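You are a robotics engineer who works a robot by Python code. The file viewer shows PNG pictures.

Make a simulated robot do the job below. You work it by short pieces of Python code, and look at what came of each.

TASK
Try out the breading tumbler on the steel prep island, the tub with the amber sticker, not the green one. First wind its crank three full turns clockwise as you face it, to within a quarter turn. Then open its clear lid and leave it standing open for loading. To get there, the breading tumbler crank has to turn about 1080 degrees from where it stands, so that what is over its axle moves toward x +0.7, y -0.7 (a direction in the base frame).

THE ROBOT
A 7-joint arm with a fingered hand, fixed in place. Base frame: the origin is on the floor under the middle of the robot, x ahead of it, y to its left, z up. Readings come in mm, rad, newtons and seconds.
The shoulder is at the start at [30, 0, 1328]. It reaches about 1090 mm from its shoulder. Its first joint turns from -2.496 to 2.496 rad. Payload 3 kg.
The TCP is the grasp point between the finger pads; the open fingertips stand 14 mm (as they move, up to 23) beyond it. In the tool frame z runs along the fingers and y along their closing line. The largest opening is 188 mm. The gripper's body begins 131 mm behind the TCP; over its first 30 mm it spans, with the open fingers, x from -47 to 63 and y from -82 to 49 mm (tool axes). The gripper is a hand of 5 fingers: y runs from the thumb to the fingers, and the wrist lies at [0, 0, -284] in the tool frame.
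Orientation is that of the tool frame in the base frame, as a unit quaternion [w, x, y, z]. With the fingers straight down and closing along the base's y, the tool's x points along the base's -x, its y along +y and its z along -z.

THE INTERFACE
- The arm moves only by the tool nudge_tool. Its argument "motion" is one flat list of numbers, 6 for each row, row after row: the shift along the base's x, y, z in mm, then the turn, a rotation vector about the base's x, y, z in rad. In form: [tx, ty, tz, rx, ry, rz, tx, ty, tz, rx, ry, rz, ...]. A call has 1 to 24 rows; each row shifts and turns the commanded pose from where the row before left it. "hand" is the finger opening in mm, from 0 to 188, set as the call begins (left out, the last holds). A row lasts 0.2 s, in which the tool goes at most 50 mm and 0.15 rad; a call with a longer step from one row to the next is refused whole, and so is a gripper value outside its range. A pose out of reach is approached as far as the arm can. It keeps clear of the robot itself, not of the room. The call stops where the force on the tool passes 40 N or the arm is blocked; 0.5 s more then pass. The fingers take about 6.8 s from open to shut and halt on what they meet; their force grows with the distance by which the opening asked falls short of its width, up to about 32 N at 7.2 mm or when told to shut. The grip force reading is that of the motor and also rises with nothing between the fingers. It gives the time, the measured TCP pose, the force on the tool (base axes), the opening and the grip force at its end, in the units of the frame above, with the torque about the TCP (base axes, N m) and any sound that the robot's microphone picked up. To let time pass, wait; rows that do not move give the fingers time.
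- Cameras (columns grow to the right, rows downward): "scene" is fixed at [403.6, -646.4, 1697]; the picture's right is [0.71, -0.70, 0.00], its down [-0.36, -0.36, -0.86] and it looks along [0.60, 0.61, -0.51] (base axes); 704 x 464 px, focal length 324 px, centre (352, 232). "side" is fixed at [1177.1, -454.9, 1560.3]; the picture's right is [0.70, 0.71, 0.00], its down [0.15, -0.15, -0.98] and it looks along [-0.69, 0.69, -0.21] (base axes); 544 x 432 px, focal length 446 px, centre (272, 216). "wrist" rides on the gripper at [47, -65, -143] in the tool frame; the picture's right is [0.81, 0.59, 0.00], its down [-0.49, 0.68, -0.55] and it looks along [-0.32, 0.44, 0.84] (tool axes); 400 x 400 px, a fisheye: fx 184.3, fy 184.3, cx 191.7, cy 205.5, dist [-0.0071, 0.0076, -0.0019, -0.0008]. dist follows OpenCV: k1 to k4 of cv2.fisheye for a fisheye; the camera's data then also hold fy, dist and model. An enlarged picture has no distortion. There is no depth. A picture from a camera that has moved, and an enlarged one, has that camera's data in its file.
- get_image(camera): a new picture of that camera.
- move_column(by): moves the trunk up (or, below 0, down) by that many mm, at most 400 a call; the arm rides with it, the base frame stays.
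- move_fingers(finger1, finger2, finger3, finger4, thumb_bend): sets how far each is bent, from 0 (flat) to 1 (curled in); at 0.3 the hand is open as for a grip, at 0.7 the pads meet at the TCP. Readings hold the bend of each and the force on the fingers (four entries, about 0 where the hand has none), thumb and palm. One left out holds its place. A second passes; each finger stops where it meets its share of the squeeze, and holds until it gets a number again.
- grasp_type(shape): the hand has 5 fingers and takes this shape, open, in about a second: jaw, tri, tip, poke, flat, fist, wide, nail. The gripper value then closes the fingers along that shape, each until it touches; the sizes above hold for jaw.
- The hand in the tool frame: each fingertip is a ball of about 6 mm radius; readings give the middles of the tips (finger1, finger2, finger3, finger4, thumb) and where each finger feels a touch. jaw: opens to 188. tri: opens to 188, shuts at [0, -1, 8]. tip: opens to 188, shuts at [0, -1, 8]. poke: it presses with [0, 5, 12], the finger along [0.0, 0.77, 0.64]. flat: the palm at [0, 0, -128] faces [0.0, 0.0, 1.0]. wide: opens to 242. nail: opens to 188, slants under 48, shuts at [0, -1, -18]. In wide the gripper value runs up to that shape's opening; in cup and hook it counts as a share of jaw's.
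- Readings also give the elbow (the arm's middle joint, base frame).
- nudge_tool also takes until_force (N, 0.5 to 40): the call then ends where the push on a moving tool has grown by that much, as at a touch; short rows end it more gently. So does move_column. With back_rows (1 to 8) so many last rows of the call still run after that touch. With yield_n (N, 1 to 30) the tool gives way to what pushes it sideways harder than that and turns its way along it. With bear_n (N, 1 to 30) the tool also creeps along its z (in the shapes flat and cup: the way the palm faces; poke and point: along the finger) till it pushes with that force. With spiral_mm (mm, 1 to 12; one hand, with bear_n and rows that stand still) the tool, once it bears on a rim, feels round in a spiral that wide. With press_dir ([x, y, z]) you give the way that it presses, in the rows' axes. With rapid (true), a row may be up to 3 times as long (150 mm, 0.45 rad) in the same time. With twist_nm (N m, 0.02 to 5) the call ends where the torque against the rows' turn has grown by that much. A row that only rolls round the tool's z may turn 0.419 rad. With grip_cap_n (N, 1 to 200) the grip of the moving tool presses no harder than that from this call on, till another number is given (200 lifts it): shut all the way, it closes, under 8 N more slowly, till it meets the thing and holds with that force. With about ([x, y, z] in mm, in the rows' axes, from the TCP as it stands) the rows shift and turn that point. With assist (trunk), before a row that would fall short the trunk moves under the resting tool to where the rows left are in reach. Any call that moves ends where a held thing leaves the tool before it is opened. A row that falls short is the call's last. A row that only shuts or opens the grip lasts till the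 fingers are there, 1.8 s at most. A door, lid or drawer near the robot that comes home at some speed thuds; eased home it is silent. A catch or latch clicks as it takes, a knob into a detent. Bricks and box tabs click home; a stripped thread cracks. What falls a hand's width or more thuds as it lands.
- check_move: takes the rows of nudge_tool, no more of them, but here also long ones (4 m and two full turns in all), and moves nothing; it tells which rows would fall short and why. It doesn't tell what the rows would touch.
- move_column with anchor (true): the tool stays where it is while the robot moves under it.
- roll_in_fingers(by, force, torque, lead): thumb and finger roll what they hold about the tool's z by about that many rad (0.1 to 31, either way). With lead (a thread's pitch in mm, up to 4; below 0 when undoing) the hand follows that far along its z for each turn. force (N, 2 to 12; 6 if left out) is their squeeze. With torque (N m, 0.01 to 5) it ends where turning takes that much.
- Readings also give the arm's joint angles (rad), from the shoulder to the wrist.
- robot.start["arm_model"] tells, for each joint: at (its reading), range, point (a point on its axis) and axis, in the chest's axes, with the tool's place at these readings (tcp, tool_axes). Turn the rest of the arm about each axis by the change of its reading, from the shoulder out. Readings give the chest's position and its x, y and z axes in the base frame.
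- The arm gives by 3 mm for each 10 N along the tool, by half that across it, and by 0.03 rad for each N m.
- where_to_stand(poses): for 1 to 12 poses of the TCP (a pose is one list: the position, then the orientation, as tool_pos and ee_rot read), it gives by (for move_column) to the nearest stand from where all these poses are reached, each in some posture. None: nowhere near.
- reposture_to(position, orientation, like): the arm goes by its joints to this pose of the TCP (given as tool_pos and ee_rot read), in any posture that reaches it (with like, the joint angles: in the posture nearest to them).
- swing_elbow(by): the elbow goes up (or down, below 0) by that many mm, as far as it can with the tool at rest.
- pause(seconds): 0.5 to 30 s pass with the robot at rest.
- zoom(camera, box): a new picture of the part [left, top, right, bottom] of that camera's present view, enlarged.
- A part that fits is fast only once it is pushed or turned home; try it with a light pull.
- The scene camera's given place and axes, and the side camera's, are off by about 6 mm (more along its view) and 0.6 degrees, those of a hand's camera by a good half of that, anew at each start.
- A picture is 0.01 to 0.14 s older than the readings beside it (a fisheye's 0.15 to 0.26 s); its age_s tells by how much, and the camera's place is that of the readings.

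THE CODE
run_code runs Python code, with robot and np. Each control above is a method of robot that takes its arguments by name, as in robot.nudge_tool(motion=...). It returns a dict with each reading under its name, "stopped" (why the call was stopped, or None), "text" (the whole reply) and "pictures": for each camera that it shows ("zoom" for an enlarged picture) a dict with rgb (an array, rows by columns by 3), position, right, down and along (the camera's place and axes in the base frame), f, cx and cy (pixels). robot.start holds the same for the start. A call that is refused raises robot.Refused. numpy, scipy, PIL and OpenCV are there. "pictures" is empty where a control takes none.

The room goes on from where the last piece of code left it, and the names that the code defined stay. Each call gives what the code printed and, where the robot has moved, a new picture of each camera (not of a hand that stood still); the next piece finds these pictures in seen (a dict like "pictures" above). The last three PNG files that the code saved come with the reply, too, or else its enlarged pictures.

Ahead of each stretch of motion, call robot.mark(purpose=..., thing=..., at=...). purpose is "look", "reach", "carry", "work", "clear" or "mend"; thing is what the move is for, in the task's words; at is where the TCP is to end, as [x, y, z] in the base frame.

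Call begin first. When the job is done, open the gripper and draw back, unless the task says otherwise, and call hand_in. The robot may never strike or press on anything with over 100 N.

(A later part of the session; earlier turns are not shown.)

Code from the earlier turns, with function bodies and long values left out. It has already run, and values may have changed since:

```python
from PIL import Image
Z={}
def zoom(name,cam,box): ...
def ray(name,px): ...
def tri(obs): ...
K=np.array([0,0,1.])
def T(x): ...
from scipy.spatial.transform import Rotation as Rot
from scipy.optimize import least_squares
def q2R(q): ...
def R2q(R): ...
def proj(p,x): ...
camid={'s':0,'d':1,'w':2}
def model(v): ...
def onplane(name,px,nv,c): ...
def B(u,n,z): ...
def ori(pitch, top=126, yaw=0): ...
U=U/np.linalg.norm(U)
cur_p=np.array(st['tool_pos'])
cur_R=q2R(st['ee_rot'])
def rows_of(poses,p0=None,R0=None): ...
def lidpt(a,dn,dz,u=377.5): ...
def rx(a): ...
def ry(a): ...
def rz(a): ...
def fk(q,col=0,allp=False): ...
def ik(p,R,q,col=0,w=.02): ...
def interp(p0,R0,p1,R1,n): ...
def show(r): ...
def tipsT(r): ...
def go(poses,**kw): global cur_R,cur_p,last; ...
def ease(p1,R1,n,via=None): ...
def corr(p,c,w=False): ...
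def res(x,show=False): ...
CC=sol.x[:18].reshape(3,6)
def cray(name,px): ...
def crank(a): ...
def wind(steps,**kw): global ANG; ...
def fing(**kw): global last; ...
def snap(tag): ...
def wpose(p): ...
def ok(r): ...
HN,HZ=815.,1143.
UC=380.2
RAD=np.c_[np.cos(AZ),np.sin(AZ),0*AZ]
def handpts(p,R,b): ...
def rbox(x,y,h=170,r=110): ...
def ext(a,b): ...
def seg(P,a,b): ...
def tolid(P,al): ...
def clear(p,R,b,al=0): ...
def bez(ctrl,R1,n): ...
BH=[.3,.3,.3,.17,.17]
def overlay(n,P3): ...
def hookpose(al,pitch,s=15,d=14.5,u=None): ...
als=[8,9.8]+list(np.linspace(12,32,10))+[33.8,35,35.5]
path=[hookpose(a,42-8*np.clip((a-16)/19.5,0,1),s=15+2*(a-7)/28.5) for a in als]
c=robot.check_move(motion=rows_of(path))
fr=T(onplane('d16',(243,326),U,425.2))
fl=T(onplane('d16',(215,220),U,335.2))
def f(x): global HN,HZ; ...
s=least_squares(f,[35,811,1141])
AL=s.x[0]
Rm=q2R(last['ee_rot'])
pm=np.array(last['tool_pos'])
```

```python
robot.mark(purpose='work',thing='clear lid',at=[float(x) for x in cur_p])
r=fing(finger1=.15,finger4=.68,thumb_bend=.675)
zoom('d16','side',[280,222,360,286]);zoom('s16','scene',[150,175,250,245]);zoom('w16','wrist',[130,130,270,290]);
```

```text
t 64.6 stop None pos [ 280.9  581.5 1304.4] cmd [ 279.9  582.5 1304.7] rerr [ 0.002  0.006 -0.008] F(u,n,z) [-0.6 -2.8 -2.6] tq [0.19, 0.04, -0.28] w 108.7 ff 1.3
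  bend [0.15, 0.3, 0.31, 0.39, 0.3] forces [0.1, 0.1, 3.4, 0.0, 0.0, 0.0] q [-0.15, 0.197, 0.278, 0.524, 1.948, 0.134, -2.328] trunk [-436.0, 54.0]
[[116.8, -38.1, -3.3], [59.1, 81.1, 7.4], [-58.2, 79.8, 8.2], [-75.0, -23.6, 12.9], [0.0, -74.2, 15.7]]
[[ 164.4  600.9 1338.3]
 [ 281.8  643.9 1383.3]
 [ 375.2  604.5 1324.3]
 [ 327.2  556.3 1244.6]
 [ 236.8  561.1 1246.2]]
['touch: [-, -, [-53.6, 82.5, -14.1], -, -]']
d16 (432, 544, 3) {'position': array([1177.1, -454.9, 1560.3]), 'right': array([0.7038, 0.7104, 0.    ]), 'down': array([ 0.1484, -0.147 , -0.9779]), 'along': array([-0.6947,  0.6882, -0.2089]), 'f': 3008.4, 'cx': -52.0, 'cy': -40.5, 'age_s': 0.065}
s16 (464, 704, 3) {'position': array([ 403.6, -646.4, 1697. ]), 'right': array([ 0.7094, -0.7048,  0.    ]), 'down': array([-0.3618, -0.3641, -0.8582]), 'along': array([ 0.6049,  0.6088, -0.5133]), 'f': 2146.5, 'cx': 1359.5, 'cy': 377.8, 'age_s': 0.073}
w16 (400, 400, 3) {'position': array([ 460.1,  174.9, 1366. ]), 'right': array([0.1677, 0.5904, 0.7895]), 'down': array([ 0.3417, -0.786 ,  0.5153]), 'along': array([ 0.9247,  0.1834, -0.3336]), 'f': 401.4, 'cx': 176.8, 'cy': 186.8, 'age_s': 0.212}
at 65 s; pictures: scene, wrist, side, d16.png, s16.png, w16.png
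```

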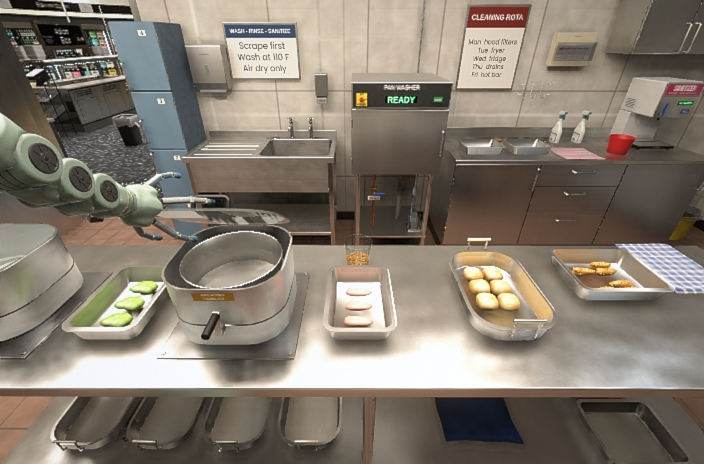

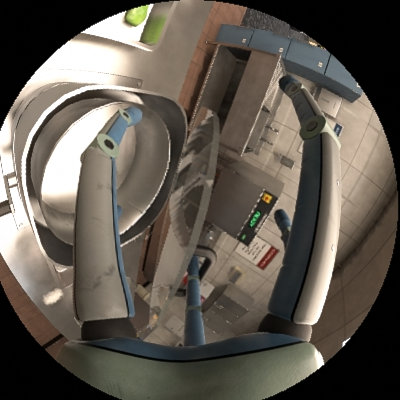

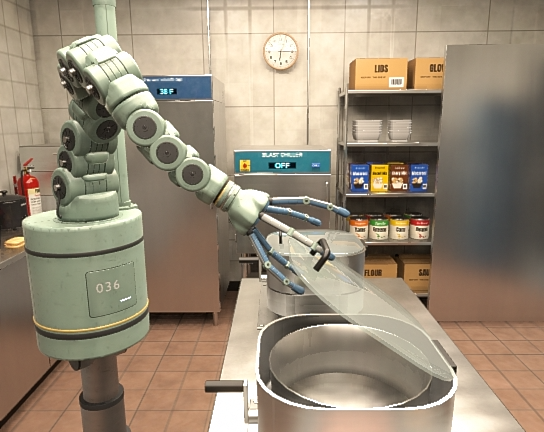

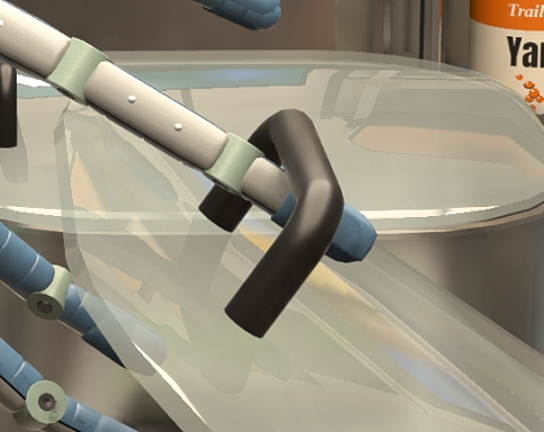

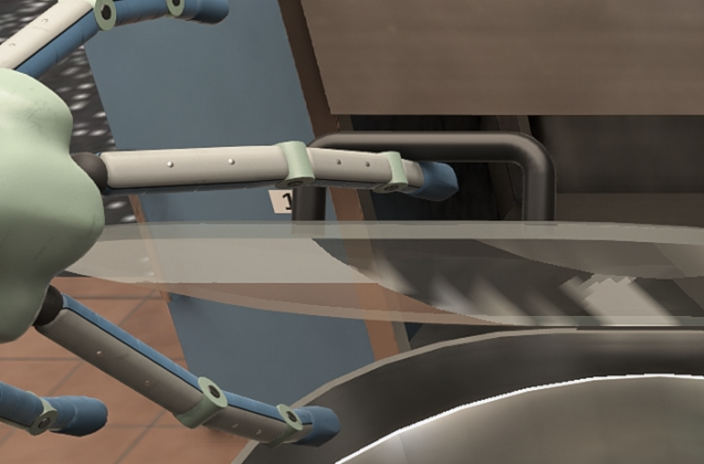

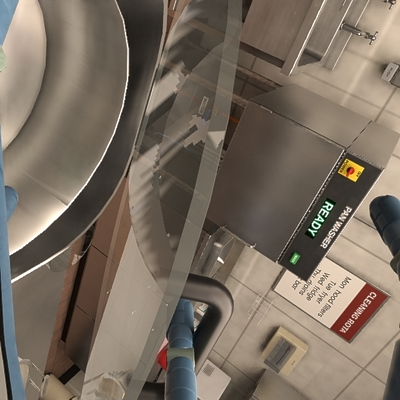

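```python
r=fing(finger4=.68,thumb_bend=.675)
if r['finger forces'][3]+r['finger forces'][4]<2: r=fing(finger4=.68,thumb_bend=.675)
zoom('d16','side',[280,222,360,286]);zoom('s16','scene',[150,175,250,245]);zoom('w16','wrist',[130,130,270,290]);
```

```text
t 66.0 stop None pos [ 281.1  581.  1304.3] cmd [ 279.9  582.5 1304.7] rerr [-0.001  0.004 -0.005] F(u,n,z) [-0.6 -2.4 -1.2] tq [0.15, 0.09, -0.14] w 103.6 ff 0.6
  bend [0.15, 0.3, 0.31, 0.59, 0.67] forces [0.0, 0.0, 2.7, 0.0, 0.0, 0.1] q [-0.148, 0.197, 0.278, 0.524, 1.943, 0.134, -2.327] trunk [-436.0, 54.0]
[[116.8, -38.1, -3.3], [59.1, 81.1, 7.4], [-58.2, 79.8, 8.2], [-29.3, -10.2, 12.2], [-0.4, -35.0, 16.1]]
[[ 164.4  600.2 1337.7]
 [ 281.4  643.6 1383.1]
 [ 375.2  604.4 1324.6]
 [ 298.7  576.7 1276.3]
 [ 260.7  578.4 1271.7]]
['touch: [-, -, [-53.5, 82.7, -13.9], -, -]']
t 67.3 stop None pos [ 281.1  581.  1304.3] cmd [ 279.9  582.5 1304.7] rerr [-0.002  0.004 -0.004] F(u,n,z) [ 0.3 -3.4 -1.7] tq [0.14, 0.09, -0.18] w 103.8 ff 1.2
  bend [0.15, 0.3, 0.31, 0.68, 0.67] forces [0.1, 0.0, 2.3, 0.1, 0.1, 0.0] q [-0.148, 0.197, 0.278, 0.524, 1.941, 0.134, -2.327] trunk [-436.0, 54.0]
[[116.8, -38.1, -3.3], [59.1, 81.1, 7.4], [-58.2, 79.8, 8.2], [-10.9, -3.8, 8.1], [0.0, -23.0, 13.4]]
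[[ 164.3  600.1 1337.6]
 [ 281.3  643.7 1383.1]
 [ 375.2  604.5 1324.6]
 [ 287.6  582.4 1291.9]
 [ 267.5  581.7 1281.4]]
['touch: [-, -, [-53.8, 81.8, -13.9], -, -]']
d16 (432, 544, 3) {'position': array([1177.1, -454.9, 1560.3]), 'right': array([0.7038, 0.7104, 0.    ]), 'down': array([ 0.1484, -0.147 , -0.9779]), 'along': array([-0.6947,  0.6882, -0.2089]), 'f': 3008.4, 'cx': -52.0, 'cy': -40.5, 'age_s': 0.102}
s16 (464, 704, 3) {'position': array([ 403.6, -646.4, 1697. ]), 'right': array([ 0.7094, -0.7048,  0.    ]), 'down': array([-0.3618, -0.3641, -0.8582]), 'along': array([ 0.6049,  0.6088, -0.5133]), 'f': 2146.5, 'cx': 1359.5, 'cy': 377.8, 'age_s': 0.11}
w16 (400, 400, 3) {'position': array([ 460.8,  173.2, 1365.6]), 'right': array([0.1626, 0.5941, 0.7877]), 'down': array([ 0.3418, -0.7829,  0.5198]), 'along': array([ 0.9256,  0.1847, -0.3304]), 'f': 401.4, 'cx': 176.8, 'cy': 186.8, 'age_s': 0.216}
at 67 s; pictures: scene, wrist, side, d16.png, s16.png, w16.png
```

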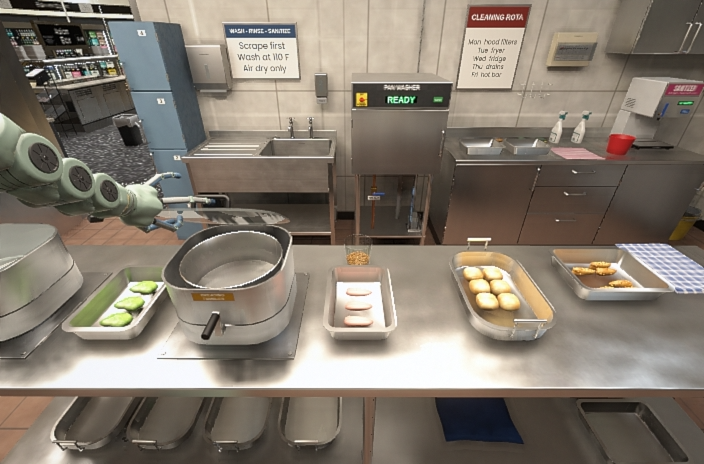

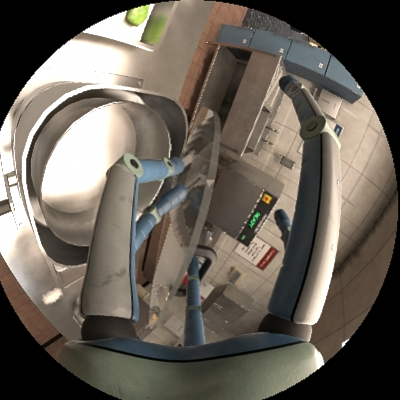

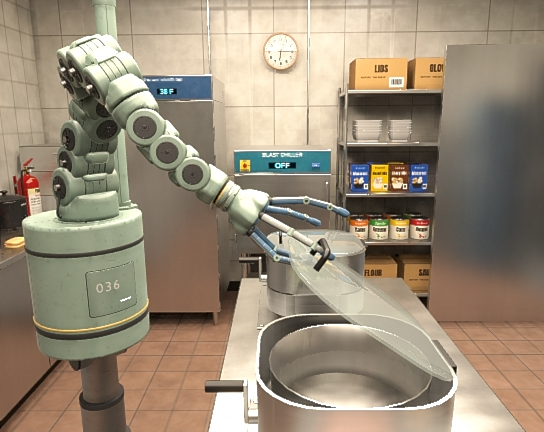

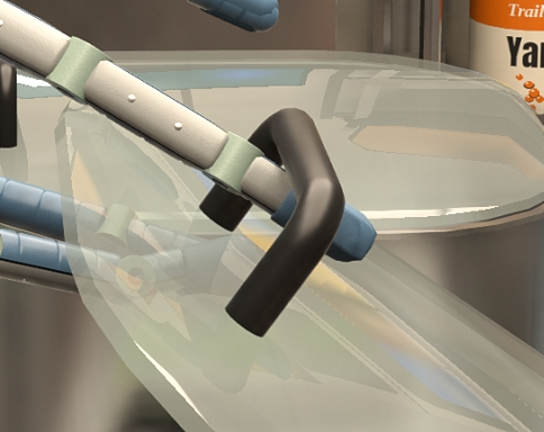

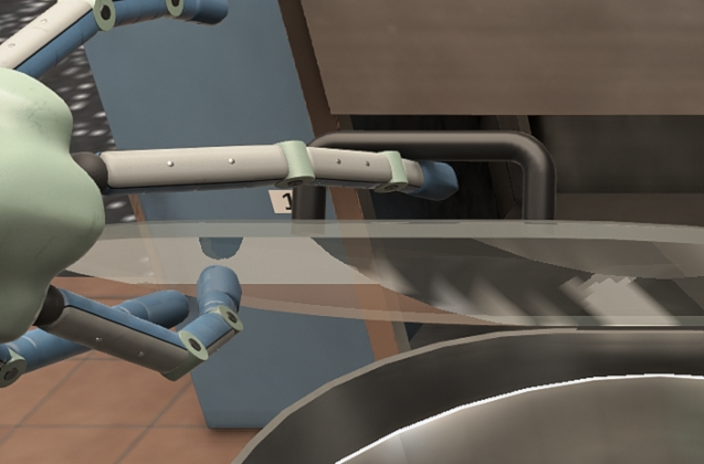

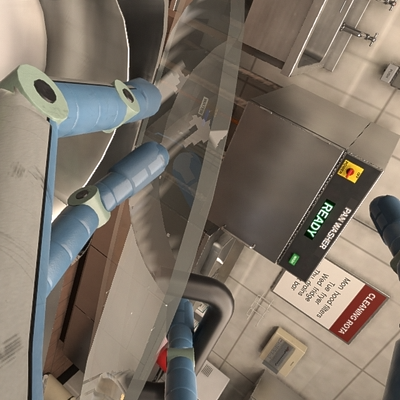

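```python
AL=34.85
S4=np.array(last['fingertips'][3])+4*(-RAD[3]*.73+K*.68)
Rm=q2R(last['ee_rot']);pm=np.array(last['tool_pos']);sl=tolid(T(cur_p+cur_R@S4),AL)[0];print(sl,tolid(T(pm+Rm@S4),AL))
BP=[.15,.3,.3,.677,.625]
def clear2(p,R,b,al):
    o=[]
    for i,P in enumerate(handpts(p,R,b)):
        L=tolid(P,al)
        dl=ext(rbox(L[:,0]-UC,L[:,1]-641,168),abs(L[:,2]-1144.5)-3.7).min()-7
        dh=min(seg(L,(UC-45,521,1184),(UC+45,521,1184)).min(),seg(L,(UC-45,521,1148),(UC-45,521,1184)).min(),seg(L,(UC+45,521,1148),(UC+45,521,1184)).min())-13
        o.append((round(dl),round(dh)))
    cam=tolid(T(p+R@np.array([47,-65,-143.])),al);o.append(round(ext(rbox(cam[:,0]-UC,cam[:,1]-641,168),abs(cam[:,2]-1144.5)-3.7)[0]))
    return o
sm=lambda x,a,b:(lambda t:t*t*(3-2*t))(np.clip((x-a)/(b-a),0,1))
def pushpose(al,pitch,yaw,roll,ln,u=None,lz=None):
    R=Rot.from_rotvec(-U*np.radians(pitch)).as_matrix()@rz(np.radians(yaw))@ori(0,54)@rz(-np.radians(roll))
    return lidpt(al,ln-HN,(sl[2] if lz is None else lz)-HZ,sl[0] if u is None else u)-R@S4,R
print(T(pushpose(AL,34,0,0,sl[1])[0]),T(cur_p),np.abs(pushpose(AL,34,0,0,sl[1])[1]-cur_R).max())
als=AL+np.cumsum([.1,.3,.5,.6,.7,.8,.9,1.1,1.4,1.7,2,2.3,2.6,2.8,2.8,2.8,2.8,2.8,2.8,2.8,2.4,1.6,.8])
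par=[]
for i,a in enumerate(als,1):
    pitch=(a-.85) if i<=7 else als[6]-.85-(a-als[6])*.45*sm(i,7,14)
    par.append((a,pitch,-25*sm(i,0,9),25*sm(i,6,15),sl[1]-13*sm(i,0,8),None,sl[2]-2.5*sm(i,8,20)))
path=[pushpose(*x) for x in par]
for x,(p,R) in zip(par,path): print(np.round(x[:5],1),T(p),clear2(p,R,BP,x[0]))
print(robot.check_move(motion=rows_of(path))['text'])
ex=[(a,par[-1][1]-(a-als[-1])*.4,-25,25,par[-1][4],None,par[-1][6]) for a in(80,85,90,95,100,105,110)]
for x in ex: print(x[:2],T(pushpose(*x)[0]),clear2(*pushpose(*x),BP,x[0]))
print(robot.check_move(motion=rows_of(path[::3]+[pushpose(*x) for x in ex]))['text'])
```

```text
[ 284.7     545.2367 1136.5991] [[ 285.9     544.2094 1135.2745]]
[ 279.8  582.5 1304.8] [ 279.9  582.5 1304.7] 2.7755575615628914e-17
[ 35.   34.1  -0.9   0.  544.7] [ 279.7  582.4 1305.4] [(57, 133), (64, 66), (13, -2), (-3, 35), (8, 63), 118]
[ 35.2  34.4  -3.2   0.  543.2] [ 279.2  582.2 1307.4] [(57, 136), (65, 67), (13, -2), (-3, 35), (8, 62), 120]
[ 35.8  34.9  -6.5   0.  541.1] [ 278.6  582.2 1310.4] [(57, 140), (67, 68), (14, -3), (-3, 36), (8, 62), 122]
[ 36.4  35.5 -10.4   0.  538.7] [ 278.   582.3 1314. ] [(56, 143), (69, 69), (15, -3), (-3, 37), (8, 61), 124]
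[ 37.1  36.2 -14.6   0.  536.3] [ 277.3  582.9 1318. ] [(55, 147), (70, 69), (16, -1), (-3, 38), (8, 61), 126]
[ 37.8  37.  -18.5   0.  534.3] [ 276.6  584.1 1322.2] [(53, 150), (72, 69), (17, 5), (-3, 38), (8, 60), 127]
[ 38.8  37.9 -21.8   0.9 532.8] [ 276.1  586.1 1326.3] [(51, 152), (73, 70), (18, 10), (-3, 39), (8, 60), 128]
[ 39.8  37.9 -24.1   3.2 532.2] [ 275.5  589.2 1330.6] [(48, 154), (73, 73), (21, 13), (-3, 39), (8, 59), 128]
[ 41.2  37.7 -25.    6.5 532.2] [ 275.   593.4 1335.5] [(46, 155), (71, 76), (24, 14), (-3, 39), (9, 59), 129]
[ 43.   37.2 -25.   10.4 532.2] [ 274.6  598.5 1341.4] [(45, 156), (70, 80), (27, 15), (-3, 38), (10, 59), 130]
[ 45.   36.2 -25.   14.6 532.2] [ 274.2  604.7 1348.1] [(45, 157), (67, 84), (29, 17), (-2, 38), (11, 58), 131]
[ 47.2  34.8 -25.   18.5 532.2] [ 273.9  612.  1355.6] [(45, 158), (65, 88), (30, 20), (-2, 38), (12, 58), 133]
[ 49.8  33.2 -25.   21.8 532.2] [ 273.6  620.8 1363.8] [(45, 159), (62, 91), (30, 24), (-2, 38), (12, 57), 136]
[ 52.6  31.6 -25.   24.1 532.2] [ 273.5  630.6 1372.4] [(44, 160), (60, 93), (29, 28), (-2, 38), (12, 57), 138]
[ 55.4  30.4 -25.   25.  532.2] [ 273.4  641.  1380.6] [(44, 160), (59, 94), (26, 31), (-1, 38), (12, 57), 139]
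[ 58.2  29.1 -25.   25.  532.2] [ 273.4  651.9 1388.4] [(44, 160), (57, 94), (23, 35), (-1, 39), (11, 57), 140]
[ 61.   27.9 -25.   25.  532.2] [ 273.4  663.1 1395.7] [(44, 160), (56, 94), (20, 38), (-1, 39), (11, 57), 142]
[ 63.8  26.6 -25.   25.  532.2] [ 273.4  674.8 1402.5] [(45, 161), (55, 94), (17, 42), (0, 39), (10, 57), 143]
[ 66.6  25.3 -25.   25.  532.2] [ 273.4  686.8 1408.8] [(45, 161), (54, 95), (15, 45), (0, 40), (9, 57), 143]
[ 69.4  24.1 -25.   25.  532.2] [ 273.4  699.2 1414.4] [(45, 161), (54, 96), (13, 47), (0, 40), (8, 57), 144]
[ 71.8  23.  -25.   25.  532.2] [ 273.4  710.  1418.8] [(46, 161), (53, 97), (12, 49), (0, 40), (7, 57), 144]
[ 73.4  22.3 -25.   25.  532.2] [ 273.4  717.4 1421.4] [(46, 161), (53, 98), (11, 50), (0, 40), (7, 57), 144]
[ 74.2  21.9 -25.   25.  532.2] [ 273.4  721.1 1422.7] [(46, 161), (53, 98), (11, 51), (0, 40), (6, 57), 144]
would fall short: row 19 (row 19: joint 3, 5 at its end (1 is at the shoulder); short by 12.0 mm and 0.035 rad; another posture of the arm reaches the last pose; with assist the robot looks for a place from which the rows are in reach)
fingertips at the last pose, as now bent (base frame): [[653.0, 423.0, 1390.0], [720.0, 382.0, 1497.0], [755.0, 270.0, 1493.0], [713.0, 308.0, 1415.0], [708.0, 318.0, 1396.0]]
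(80, np.float64(19.624999999999996)) [ 273.4  748.2 1430.1] [(47, 161), (51, 101), (11, 53), (0, 40), (4, 57), 144]
(85, np.float64(17.624999999999996)) [ 273.4  772.3 1434.3] [(48, 162), (50, 105), (12, 55), (0, 40), (2, 56), 142]
(90, np.float64(15.624999999999996)) [ 273.4  796.7 1436.4] [(48, 162), (50, 108), (15, 57), (0, 40), (0, 56), 139]
(95, np.float64(13.624999999999996)) [ 273.4  821.2 1436.3] [(49, 162), (50, 111), (21, 59), (0, 40), (-3, 55), 135]
(100, np.float64(11.624999999999996)) [ 273.4  845.6 1434. ] [(49, 162), (51, 114), (28, 61), (0, 41), (-5, 55), 131]
(105, np.float64(9.624999999999996)) [ 273.4  869.8 1429.6] [(49, 162), (52, 115), (35, 63), (0, 41), (-7, 54), 125]
(110, np.float64(7.6249999999999964)) [ 273.4  893.5 1423.1] [(49, 162), (53, 117), (42, 66), (0, 41), (-9, 54), 117]
would fall short: row 7, 8, 9, 10, 11, 12, 13, 14, 15 (row 7: joint 3, 5 at its end (1 is at the shoulder); short by 18.0 mm and 0.052 rad; another posture of the arm reaches the last pose; with assist the robot looks for a place from which the rows are in reach)
fingertips at the last pose, as now bent (base frame): [[780.0, 550.0, 1401.0], [827.0, 489.0, 1509.0], [865.0, 380.0, 1493.0], [836.0, 431.0, 1416.0], [834.0, 444.0, 1398.0]]
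at 67 s; pictures: scene, wrist, side
```

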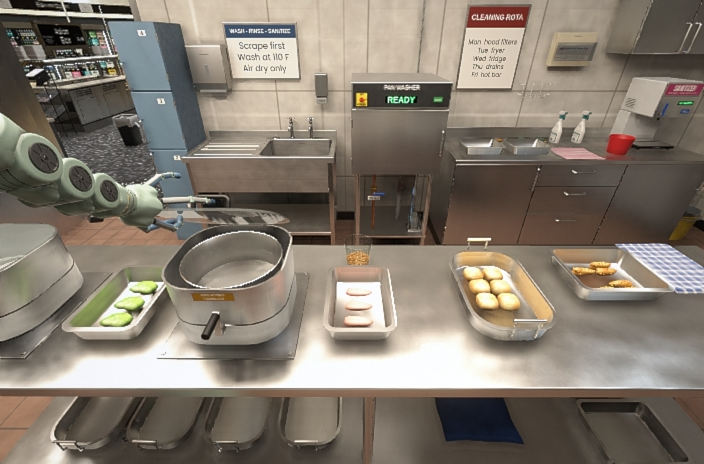

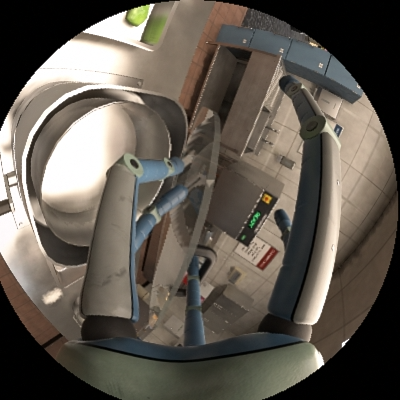

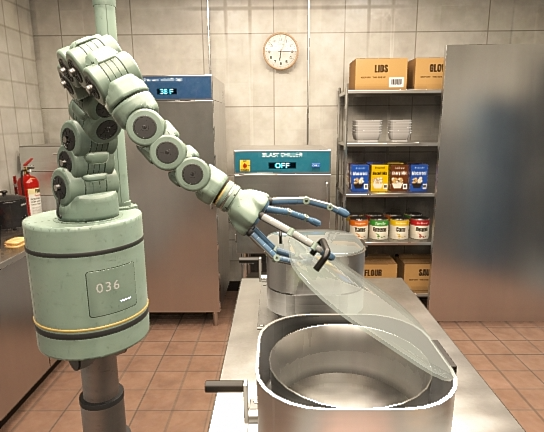

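```python
def plan(Y,Y2,slide,kp,RL):
    par=[]
    for i,a in enumerate(als,1):
        pitch=(a-.85) if i<=7 else als[6]-.85-(a-als[6])*kp*sm(i,7,14)
        par.append((a,pitch,Y*sm(i,0,9)+(Y2-Y)*sm(i,10,23),RL*sm(i,6,16),sl[1]-slide*sm(i,0,8),None,sl[2]-2.5*sm(i,8,20)))
    ex=[(a,par[-1][1]-(a-als[-1])*.3,Y2,RL,par[-1][4],None,par[-1][6]) for a in(80,85,90,95,100,105,110)]
    return par,ex
for cfg in [(-25,-25,13,.45,25),(-18,-18,22,.45,25),(-18,-8,22,.45,32),(-18,-8,22,.75,32),(-18,-18,22,.75,28),(-15,-5,25,.6,35)]:
    par,ex=plan(*cfg);q=np.array(last['joint angles']);Q=[];E=0;cl=[]
    for x in par+ex:
        p,R=pushpose(*x);q,e,er=ik(p,R,q);Q.append(q);E=max(E,e);cl.append([c[0] for c in clear2(p,R,BP,x[0])[:5]])
    Q=np.array(Q);print(cfg,'err',round(E,1),'maxstep',np.round(abs(np.diff(Q[:23],axis=0)).max(0),2),'clear',np.min(cl,0))
    for i in(8,15,22,26,29):print('   ',i,np.round(Q[i],2))
    print(robot.check_move(motion=rows_of([pushpose(*x) for x in par[::2]+ex]))['text'].split('\n')[0])
```

```text
(-25, -25, 13, 0.45, 25) err 8.0 maxstep [0.06 0.01 0.32 0.02 0.23 0.03 0.62] clear [44 50 10 -3 -8]
    8 [-0.31  0.13 -0.58  0.56  2.86  0.18 -1.51]
    15 [-0.18  0.12 -0.63  0.49  2.86  0.16 -1.72]
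    22 [ 0.02  0.15 -0.63  0.38  2.86  0.09 -1.72]
    26 [ 0.12  0.29 -0.55  0.22  1.52 -0.09 -0.7 ]
    29 [-0.15  0.43 -0.32  0.14  1.39 -0.13 -1.  ]
would fall short: row 10, 13, 15 (row 10: joint 3, 5 at its end (1 is at the shoulder); short by 16.0 mm and 0.052 rad; another posture of the arm reaches the last pose; with assist the robot looks for a place from which the rows are in reach)
(-18, -18, 22, 0.45, 25) err 3.1 maxstep [0.09 0.01 0.09 0.03 0.18 0.01 0.17] clear [51 57 13 -3 -6]
    8 [-0.3   0.13 -0.13  0.57  2.86  0.17 -2.39]
    15 [-0.28  0.14 -0.22  0.52  2.86  0.18 -2.5 ]
    22 [ 0.06  0.14 -0.63  0.4   2.86  0.17 -1.74]
    26 [ 0.37  0.29 -0.63  0.17  1.51 -0.03 -0.67]
    29 [-0.    0.43 -0.37  0.13  1.32 -0.07 -0.95]
would fall short: row 15, 17 (row 15: joint 3, 5 at its end (1 is at the shoulder); short by 8.0 mm and 0.035 rad; another posture of the arm reaches the last pose; with assist the robot looks for a place from which the rows are in reach)
(-18, -8, 22, 0.45, 32) err 0.0 maxstep [0.04 0.01 0.1  0.01 0.18 0.01 0.15] clear [50 57 13 -3 -4]
    8 [-0.3   0.13 -0.13  0.57  2.86  0.17 -2.42]
    15 [-0.23  0.14 -0.17  0.52  2.64  0.19 -2.56]
    22 [-0.19  0.2  -0.12  0.45  2.47  0.2  -2.46]
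    26 [-0.24  0.29 -0.12  0.32  2.53  0.15 -2.46]
    29 [-0.29  0.4  -0.1   0.19  2.47  0.1  -2.41]
every row is in reach
(-18, -8, 22, 0.75, 32) err 0.0 maxstep [0.04 0.01 0.1  0.01 0.18 0.02 0.15] clear [48 57 13 -3 -8]
    8 [-0.3   0.13 -0.14  0.57  2.86  0.17 -2.41]
    15 [-0.22  0.15 -0.21  0.55  2.8   0.27 -2.62]
    22 [-0.15  0.22 -0.19  0.49  2.78  0.32 -2.63]
    26 [-0.2   0.31 -0.16  0.35  2.86  0.26 -2.71]
    29 [-0.28  0.42 -0.1   0.22  2.85  0.2  -2.77]
every row is in reach
(-18, -18, 22, 0.75, 28) err 8.0 maxstep [0.06 0.02 0.22 0.01 0.18 0.04 0.4 ] clear [50 57 13 -3 -9]
    8 [-0.3   0.13 -0.14  0.57  2.86  0.17 -2.4 ]
    15 [-0.22  0.14 -0.3   0.54  2.86  0.25 -2.41]
    22 [-0.37  0.21  0.06  0.5   2.86  0.29 -3.  ]
    26 [-0.59  0.31  0.16  0.36  2.86  0.24 -3.  ]
    29 [-0.94  0.44  0.31  0.18  2.86  0.17 -2.91]
would fall short: row 8, 9, 10, 11, 14, 17, 19 (row 8: joint 3, 5 at its end (1 is at the shoulder); short by 17.0 mm and 0.07 rad; another posture of the arm reaches the last pose; with assist the robot looks for a place from which the rows are in reach)
(-15, -5, 25, 0.6, 35) err 0.0 maxstep [0.03 0.01 0.05 0.01 0.15 0.02 0.07] clear [47 59 13 -3 -6]
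    8 [-0.27  0.13 -0.01  0.56  2.79  0.15 -2.61]
    15 [-0.22  0.15 -0.06  0.53  2.58  0.21 -2.79]
    22 [-0.21  0.21 -0.02  0.46  2.44  0.24 -2.69]
    26 [-0.3   0.31 -0.03  0.34  2.5   0.2  -2.62]
    29 [-0.34  0.41 -0.03  0.2   2.47  0.16 -2.53]
every row is in reach
at 67 s; pictures: scene, wrist, side
```

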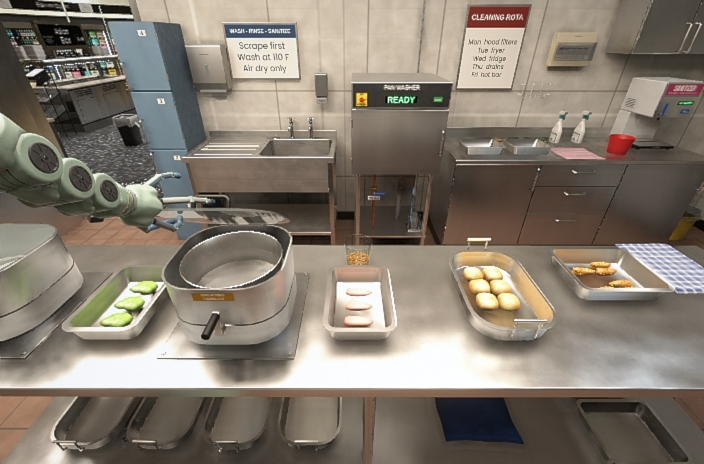

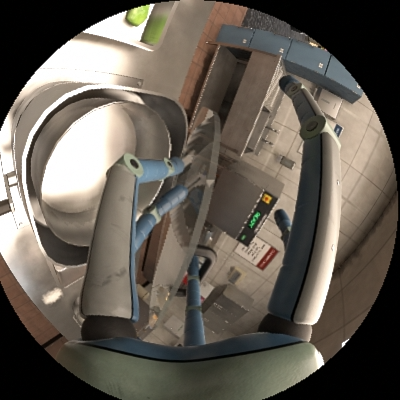

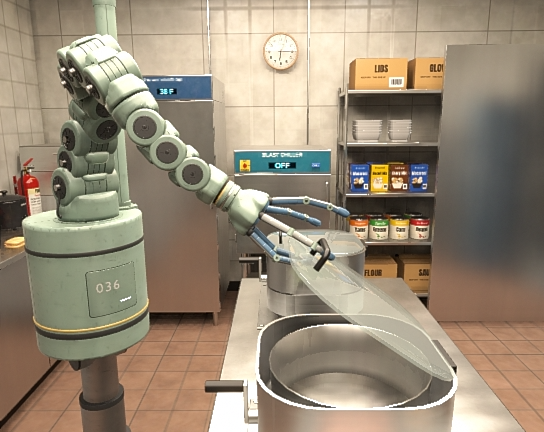

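```python
par,ex=plan(-15,-6,25,.5,33)
PA=np.array([[AL,34,0,0,sl[1],sl[0],sl[2]]]+[[x[0],x[1],x[2],x[3],x[4],sl[0],x[6]] for x in par])
def at(t): return [np.interp(t,np.arange(len(PA)),PA[:,k]) for k in range(7)]
p1=[pushpose(*at(t)) for t in np.linspace(0,11,17)[1:]]
p2=[pushpose(*at(t)) for t in [11.4]+list(np.linspace(12,23,15))]
print(robot.check_move(motion=rows_of(p1[1::2]+p2))['text'].split('\n')[0])
print(clear2(*p1[-1],BP,at(11)[0]))
robot.mark(purpose='work',thing='clear lid',at=[float(x) for x in pushpose(*ex[4])[0]])
touch=lambda r:print([l for l in r['text'].split('\n') if any(k in l for k in('sound','heard','touch','short'))])
r=go(p1);touch(r);print(np.round(tolid(tipsT(r),at(11)[0]),1))
zoom('d18','side',[240,170,470,380]);
ff=r['finger forces']
if not r['stopped'] and np.linalg.norm(r['force'])<10 and ff[2]<.5 and ff[3]+ff[4]>1:
    r=go(p2);touch(r);print(np.round(tolid(tipsT(r),PA[-1,0]),1))
    zoom('d19','side',[280,160,500,380]);zoom('s19','scene',[150,110,330,270]);
```

```text
every row is in reach
[(56, 158), (72, 88), (33, 18), (-2, 37), (12, 56), 142]
t 71.1 stop None pos [ 276.5  593.4 1355.8] cmd [ 275.5  594.7 1357.4] rerr [-0.006  0.009 -0.001] F(u,n,z) [ 0.7 -3.1 -1.9] tq [0.0, 0.05, -0.05] w 105.0 ff 1.9
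  bend [0.15, 0.3, 0.3, 0.67, 0.67] forces [0.1, 0.0, 0.0, 3.7, 0.1, 0.1] q [-0.236, 0.131, -0.154, 0.555, 2.634, 0.18, -2.372] trunk [-436.0, 54.0]
['touch: [-, -, -, [-9.6, 0.0, 9.4], -]']
[[ 156.9  538.4 1145.6]
 [ 251.   511.3 1235.5]
 [ 358.2  489.8 1191.4]
 [ 288.4  516.4 1130.9]
 [ 273.4  519.3 1128. ]]
d18 (432, 544, 3) {'position': array([1177.1, -454.9, 1560.3]), 'right': array([0.7038, 0.7104, 0.    ]), 'down': array([ 0.1484, -0.147 , -0.9779]), 'along': array([-0.6947,  0.6882, -0.2089]), 'f': 916.9, 'cx': 101.3, 'cy': 94.6, 'age_s': 0.057}
t 74.8 stop None pos [ 276.8  712.4 1433.9] cmd [ 275.7  714.2 1434.2] rerr [-0.005 -0.004 -0.003] F(u,n,z) [ 0.1 -2.  -0.4] tq [-0.01, 0.0, -0.02] w 104.6 ff 1.3
  bend [0.15, 0.3, 0.3, 0.65, 0.67] forces [0.0, 0.1, 0.0, 2.4, 0.1, 0.1] q [-0.126, 0.195, -0.178, 0.45, 2.48, 0.234, -2.417] trunk [-436.0, 54.0]
['touch: [-, -, -, [-16.2, -1.3, 16.1], -]']
[[ 158.7  543.5 1115. ]
 [ 222.8  451.5 1186.3]
 [ 340.   449.6 1172.5]
 [ 291.8  521.1 1129.2]
 [ 277.4  526.6 1124.2]]
d19 (432, 544, 3) {'position': array([1177.1, -454.9, 1560.3]), 'right': array([0.7038, 0.7104, 0.    ]), 'down': array([ 0.1484, -0.147 , -0.9779]), 'along': array([-0.6947,  0.6882, -0.2089]), 'f': 875.2, 'cx': 40.3, 'cy': 110.0, 'age_s': 0.078}
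s19 (464, 704, 3) {'position': array([ 403.6, -646.4, 1697. ]), 'right': array([ 0.7094, -0.7048,  0.    ]), 'down': array([-0.3618, -0.3641, -0.8582]), 'along': array([ 0.6049,  0.6088, -0.5133]), 'f': 939.1, 'cx': 676.8, 'cy': 353.8, 'age_s': 0.087}
at 75 s; pictures: scene, wrist, side, d18.png, d19.png, s19.png
```

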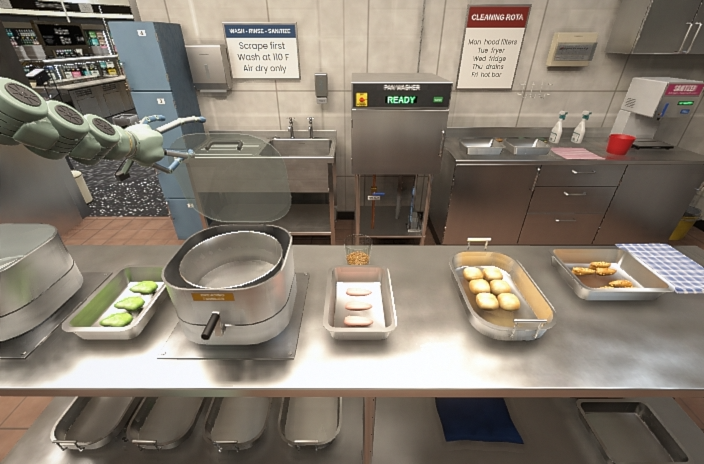

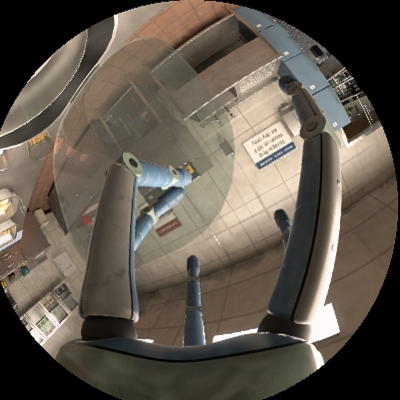

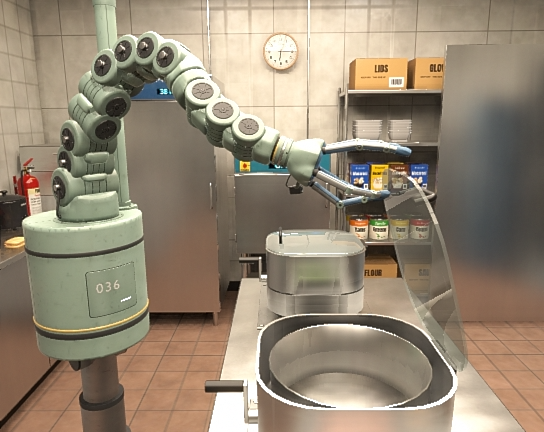

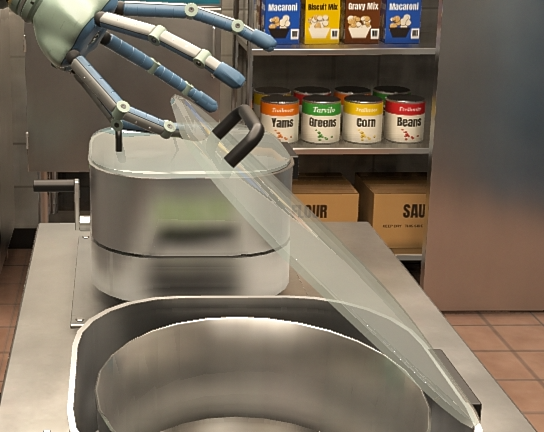

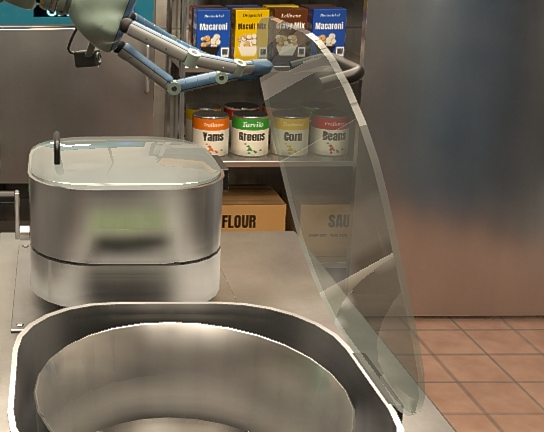

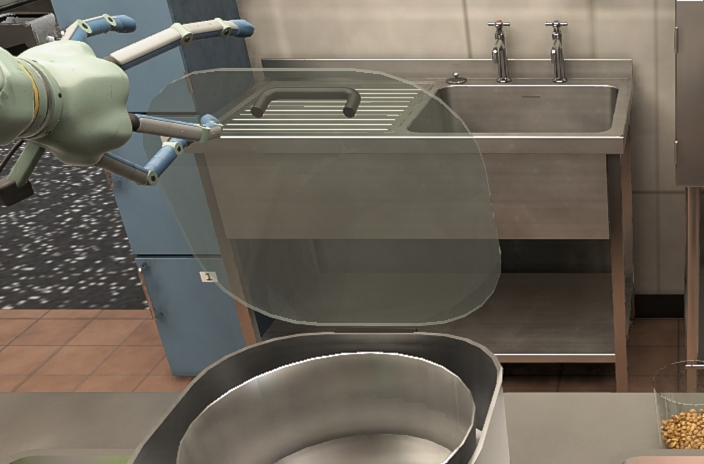

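```python
def endpose(a): return pushpose(a,PA[-1,1]-(a-PA[-1,0])*.3,-6,33,PA[-1,4]+3*sm(a,74,100),None,PA[-1,6])
p3=[endpose(a) for a in np.linspace(PA[-1,0],108,23)[1:]]
c=robot.check_move(motion=rows_of(p3));print(c['text'].split('\n')[0])
if c['text'].startswith('every'):
    r=go(p3,until_force=3.5);touch(r);print(tipsT(r))
    zoom('d19','side',[340,160,544,380]);zoom('s19','scene',[150,110,330,270]);
```

```text
every row is in reach
time: 80.9
tool_pos: [791.2, 399.1, 1442.9]
ee_rot: [0.265, 0.348, 0.699, 0.566]
force: [-1.3, 0.0, 1.0]
ft_torque: [-0.03, -0.01, 0.01]
grip_width: 104.8
finger_force: 0.4
shape: fingers
bend: [0.15, 0.3, 0.3, 0.68, 0.67]
finger forces: [0.0, 0.1, 0.0, 0.3, 1.3, 0.1]
fingertips: [[116.8, -38.1, -3.3], [59.1, 81.1, 7.4], [-58.9, 80.2, 8.0], [-10.6, -3.8, 8.3], [0.2, -11.4, 7.1]]
touch: [-, -, -, -, [3.5, -12.4, 13.2]]
joint angles: [-0.148, 0.325, -0.185, 0.286, 2.574, 0.157, -2.442]
elbow: [383.5, 141.6, 1615.1]
joints allow a turn about the tool's z of: [5.411, -2.793]
trunk travel left (down, up): [-436.0, 54.0]
chest position: [-0.5, -0.1, 1412.2]
chest axes: [[1.0, 0.0, -0.0001], [0.0, 1.0, 0.0], [0.0001, 0.0, 1.0]]
stops so far: 1, the hardest at 44 N
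stopped in row 18: the force on the tool changed by as much as was asked; the commanded pose now lies on the row's line, as far along as the tool got
t 80.9 stop stopped in row 18: the force on the tool changed by as much as was asked; the commanded pose now lies on the row's line, as far along as the tool got pos [ 277.3  841.7 1442.9] cmd [ 277.3  841.7 1442.9] rerr [0. 0. 0.] F(u,n,z) [-0.9 -0.9  1. ] tq [-0.03, -0.01, 0.01] w 104.8 ff 0.4
  bend [0.15, 0.3, 0.3, 0.68, 0.67] forces [0.0, 0.1, 0.0, 0.3, 1.3, 0.1] q [-0.148, 0.325, -0.185, 0.286, 2.574, 0.157, -2.442] trunk [-436.0, 54.0]
['touch: [-, -, -, -, [3.5, -12.4, 13.2]]']
[[ 159.1  844.2 1409.2]
 [ 223.4  873.3 1521.8]
 [ 340.5  859.6 1518. ]
 [ 288.5  847.6 1437.1]
 [ 277.3  846.1 1430.2]]
d19 (432, 544, 3) {'position': array([1177.1, -454.9, 1560.3]), 'right': array([0.7038, 0.7104, 0.    ]), 'down': array([ 0.1484, -0.147 , -0.9779]), 'along': array([-0.6947,  0.6882, -0.2089]), 'f': 875.2, 'cx': 9.9, 'cy': 110.0, 'age_s': 0.08}
s19 (464, 704, 3) {'position': array([ 403.6, -646.4, 1697. ]), 'right': array([ 0.7094, -0.7048,  0.    ]), 'down': array([-0.3618, -0.3641, -0.8582]), 'along': array([ 0.6049,  0.6088, -0.5133]), 'f': 939.1, 'cx': 676.8, 'cy': 353.8, 'age_s': 0.088}
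at 81 s; pictures: scene, wrist, side, d19.png, s19.png
```

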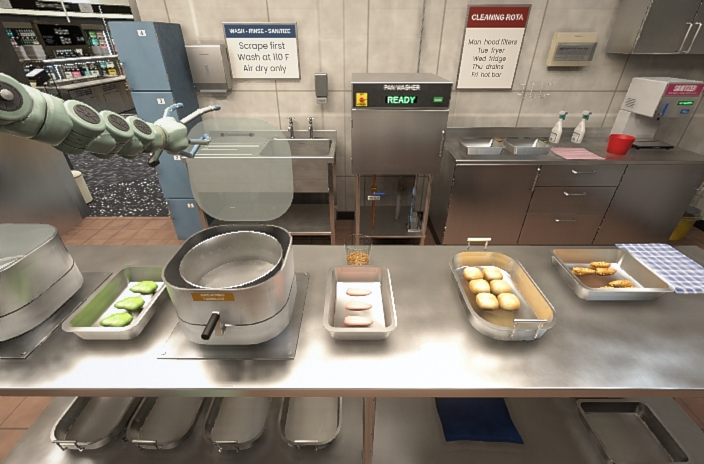

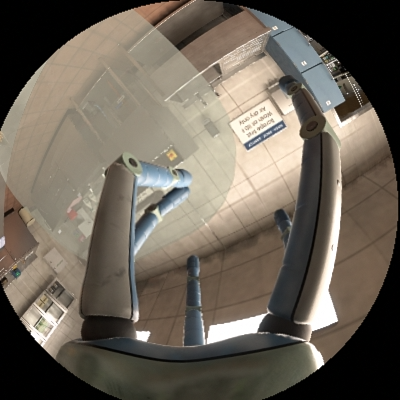

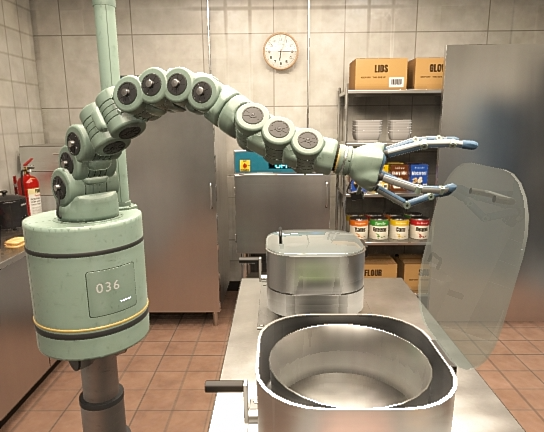

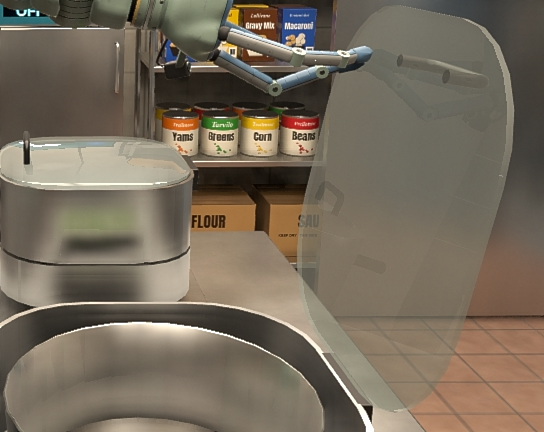

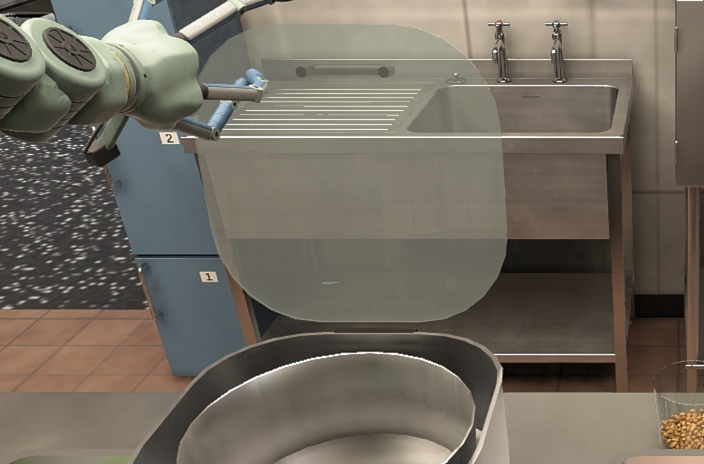

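```python
def lidang(x): return 180-np.degrees(np.arctan2(x[2]-HZ,x[1]-HN))-np.degrees(np.arctan2(1148.2-HZ,HN-521)),np.hypot(x[2]-HZ,x[1]-HN)
for n,px,u in [('d19',(446,76),425.2),('d19',(400,60),335.2),('s19',(383,71),425.2),('s19',(302,71),335.2)]:
    x=T(onplane(n,px,U,u));print(x,lidang(x))
zoom('d20','side',[430,155,540,240]);zoom('d21','side',[400,310,510,395]);
print(T(wpose(seen['wrist'])[0]))
Rb=Rot.from_rotvec(-U*np.radians(14)).as_matrix()@cur_R
back=ease(B(277,590,1470),Rb,13);print(robot.check_move(motion=rows_of(back))['text'])
for i,(p,R) in enumerate(back[:7]): print(T(p),clear2(p,R,[.3]*5,100),clear2(p,R,[.5]*5,100))
```

```text
[ 425.2  863.6 1437.8] (np.float64(99.29875853673374), np.float64(294.4328847915796))
[ 335.2  863.7 1437.7] (np.float64(99.32115827308108), np.float64(294.3507034014651))
[ 425.2  863.5 1437. ] (np.float64(99.30516840509306), np.float64(293.62733033726937))
[ 335.2  867.9 1435.9] (np.float64(100.18837220540658), np.float64(293.30083170776237))
d20 (432, 544, 3) {'position': array([1177.1, -454.9, 1560.3]), 'right': array([0.7038, 0.7104, 0.    ]), 'down': array([ 0.1484, -0.147 , -0.9779]), 'along': array([-0.6947,  0.6882, -0.2089]), 'f': 2204.2, 'cx': -781.4, 'cy': 307.5, 'age_s': 0.08}
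d21 (432, 544, 3) {'position': array([1177.1, -454.9, 1560.3]), 'right': array([0.7038, 0.7104, 0.    ]), 'down': array([ 0.1484, -0.147 , -0.9779]), 'along': array([-0.6947,  0.6882, -0.2089]), 'f': 2204.2, 'cx': -633.0, 'cy': -459.1, 'age_s': 0.08}
[ 277.3  842.9 1443. ]
every row is in reach
fingertips at the last pose, as now bent (base frame): [[526.0, 302.0, 1436.0], [610.0, 295.0, 1538.0], [683.0, 203.0, 1539.0], [625.0, 216.0, 1462.0], [614.0, 223.0, 1456.0]]
[ 277.3  837.4 1443.4] [(28, 143), (59, 127), (27, 69), (16, 46), (9, 106), 163] [(0, 96), (12, 84), (6, 39), (11, 19), (7, 68), 163]
[ 277.2  825.6 1444.6] [(30, 144), (59, 127), (32, 72), (29, 54), (22, 110), 175] [(12, 98), (18, 86), (18, 44), (23, 30), (20, 73), 175]
[ 277.2  807.6 1446.6] [(40, 148), (63, 129), (44, 78), (47, 67), (41, 119), 194] [(30, 104), (32, 91), (35, 54), (42, 47), (39, 83), 194]
[ 277.2  784.9 1449. ] [(58, 155), (72, 135), (61, 90), (71, 87), (67, 132), 218] [(53, 115), (52, 101), (57, 71), (65, 69), (63, 99), 218]
[ 277.2  758.6 1451.8] [(82, 168), (88, 145), (84, 106), (98, 112), (96, 151), 245] [(80, 131), (76, 116), (82, 93), (92, 96), (90, 120), 245]
[ 277.1  730.3 1454.9] [(110, 184), (108, 158), (109, 127), (128, 139), (127, 175), 275] [(109, 152), (103, 136), (110, 117), (121, 124), (120, 146), 275]
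[ 277.1  701.3 1458. ] [(139, 204), (131, 175), (135, 150), (158, 168), (159, 200), 305] [(138, 175), (131, 158), (138, 144), (150, 154), (151, 173), 305]
at 81 s; pictures: scene, wrist, side, d20.png, d21.png
```

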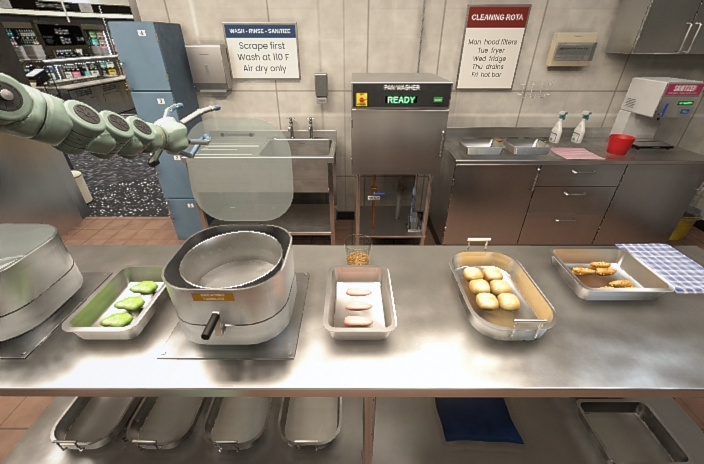

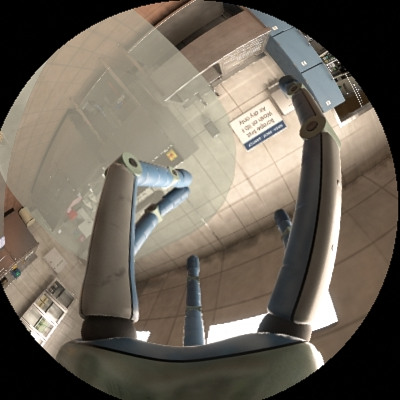

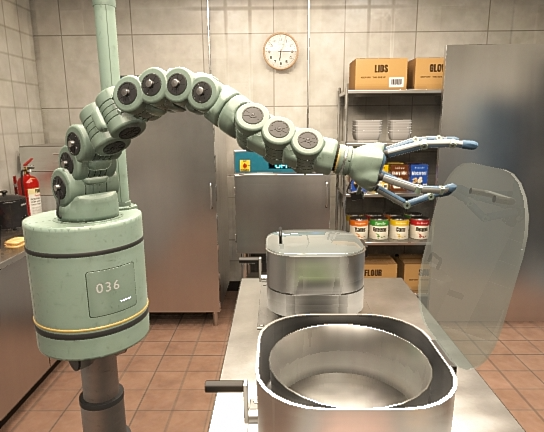

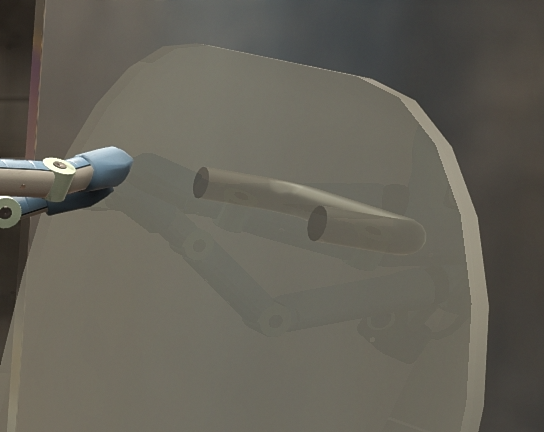

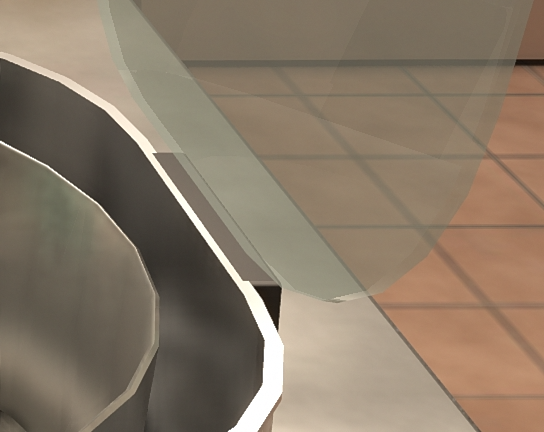

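```python
robot.mark(purpose='clear',thing='clear lid',at=[float(x) for x in back[-1][0]])
r=go(back,hand=188);touch(r)
r=robot.pause(seconds=2);show(r)
zoom('d22','side',[340,160,544,380]);zoom('s22','scene',[180,295,250,355]);
a=robot.start['pictures']['scene']['rgb'];b=robot.get_image(camera='scene')['pictures']['scene']['rgb']
Image.fromarray(np.vstack([a[200:400],b[200:400]])).resize((1408,800),Image.LANCZOS).save('cmp.png')
Z['s22']=Z['s22'];
```

```text
t 84.0 stop None pos [ 277.3  591.3 1470.1] cmd [ 277.  590. 1470.] rerr [ 0.006 -0.009  0.005] F(u,n,z) [-0.2  0.4 -0.4] tq [-0.05, 0.01, 0.02] w 185.8 ff 0.1
  bend [0.3, 0.3, 0.3, 0.3, 0.31] forces [0.0, 0.1, 0.0, 0.0, 0.0, 0.0] q [-0.03, 0.075, -0.134, 0.538, 2.098, 0.248, -2.243] trunk [-436.0, 54.0]
[]
t 86.0 stop None pos [ 277.2  591.4 1469.9] cmd [ 277.  590. 1470.] rerr [ 0.006 -0.009  0.005] F(u,n,z) [0.4 0.6 0.2] tq [0.0, -0.03, -0.02] w 185.8 ff 0.1
  bend [0.3, 0.3, 0.3, 0.3, 0.31] forces [0.0, 0.0, 0.0, 0.1, 0.1, 0.1] q [-0.03, 0.075, -0.134, 0.538, 2.098, 0.248, -2.243] trunk [-436.0, 54.0]
d22 (432, 544, 3) {'position': array([1177.1, -454.9, 1560.3]), 'right': array([0.7038, 0.7104, 0.    ]), 'down': array([ 0.1484, -0.147 , -0.9779]), 'along': array([-0.6947,  0.6882, -0.2089]), 'f': 875.2, 'cx': 9.9, 'cy': 110.0, 'age_s': 0.103}
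s22 (464, 704, 3) {'position': array([ 403.6, -646.4, 1697. ]), 'right': array([ 0.7094, -0.7048,  0.    ]), 'down': array([-0.3618, -0.3641, -0.8582]), 'along': array([ 0.6049,  0.6088, -0.5133]), 'f': 2504.2, 'cx': 1411.5, 'cy': -487.2, 'age_s': 0.111}
at 86 s; pictures: scene, wrist, side, d22.png, s22.png, cmp.png
```

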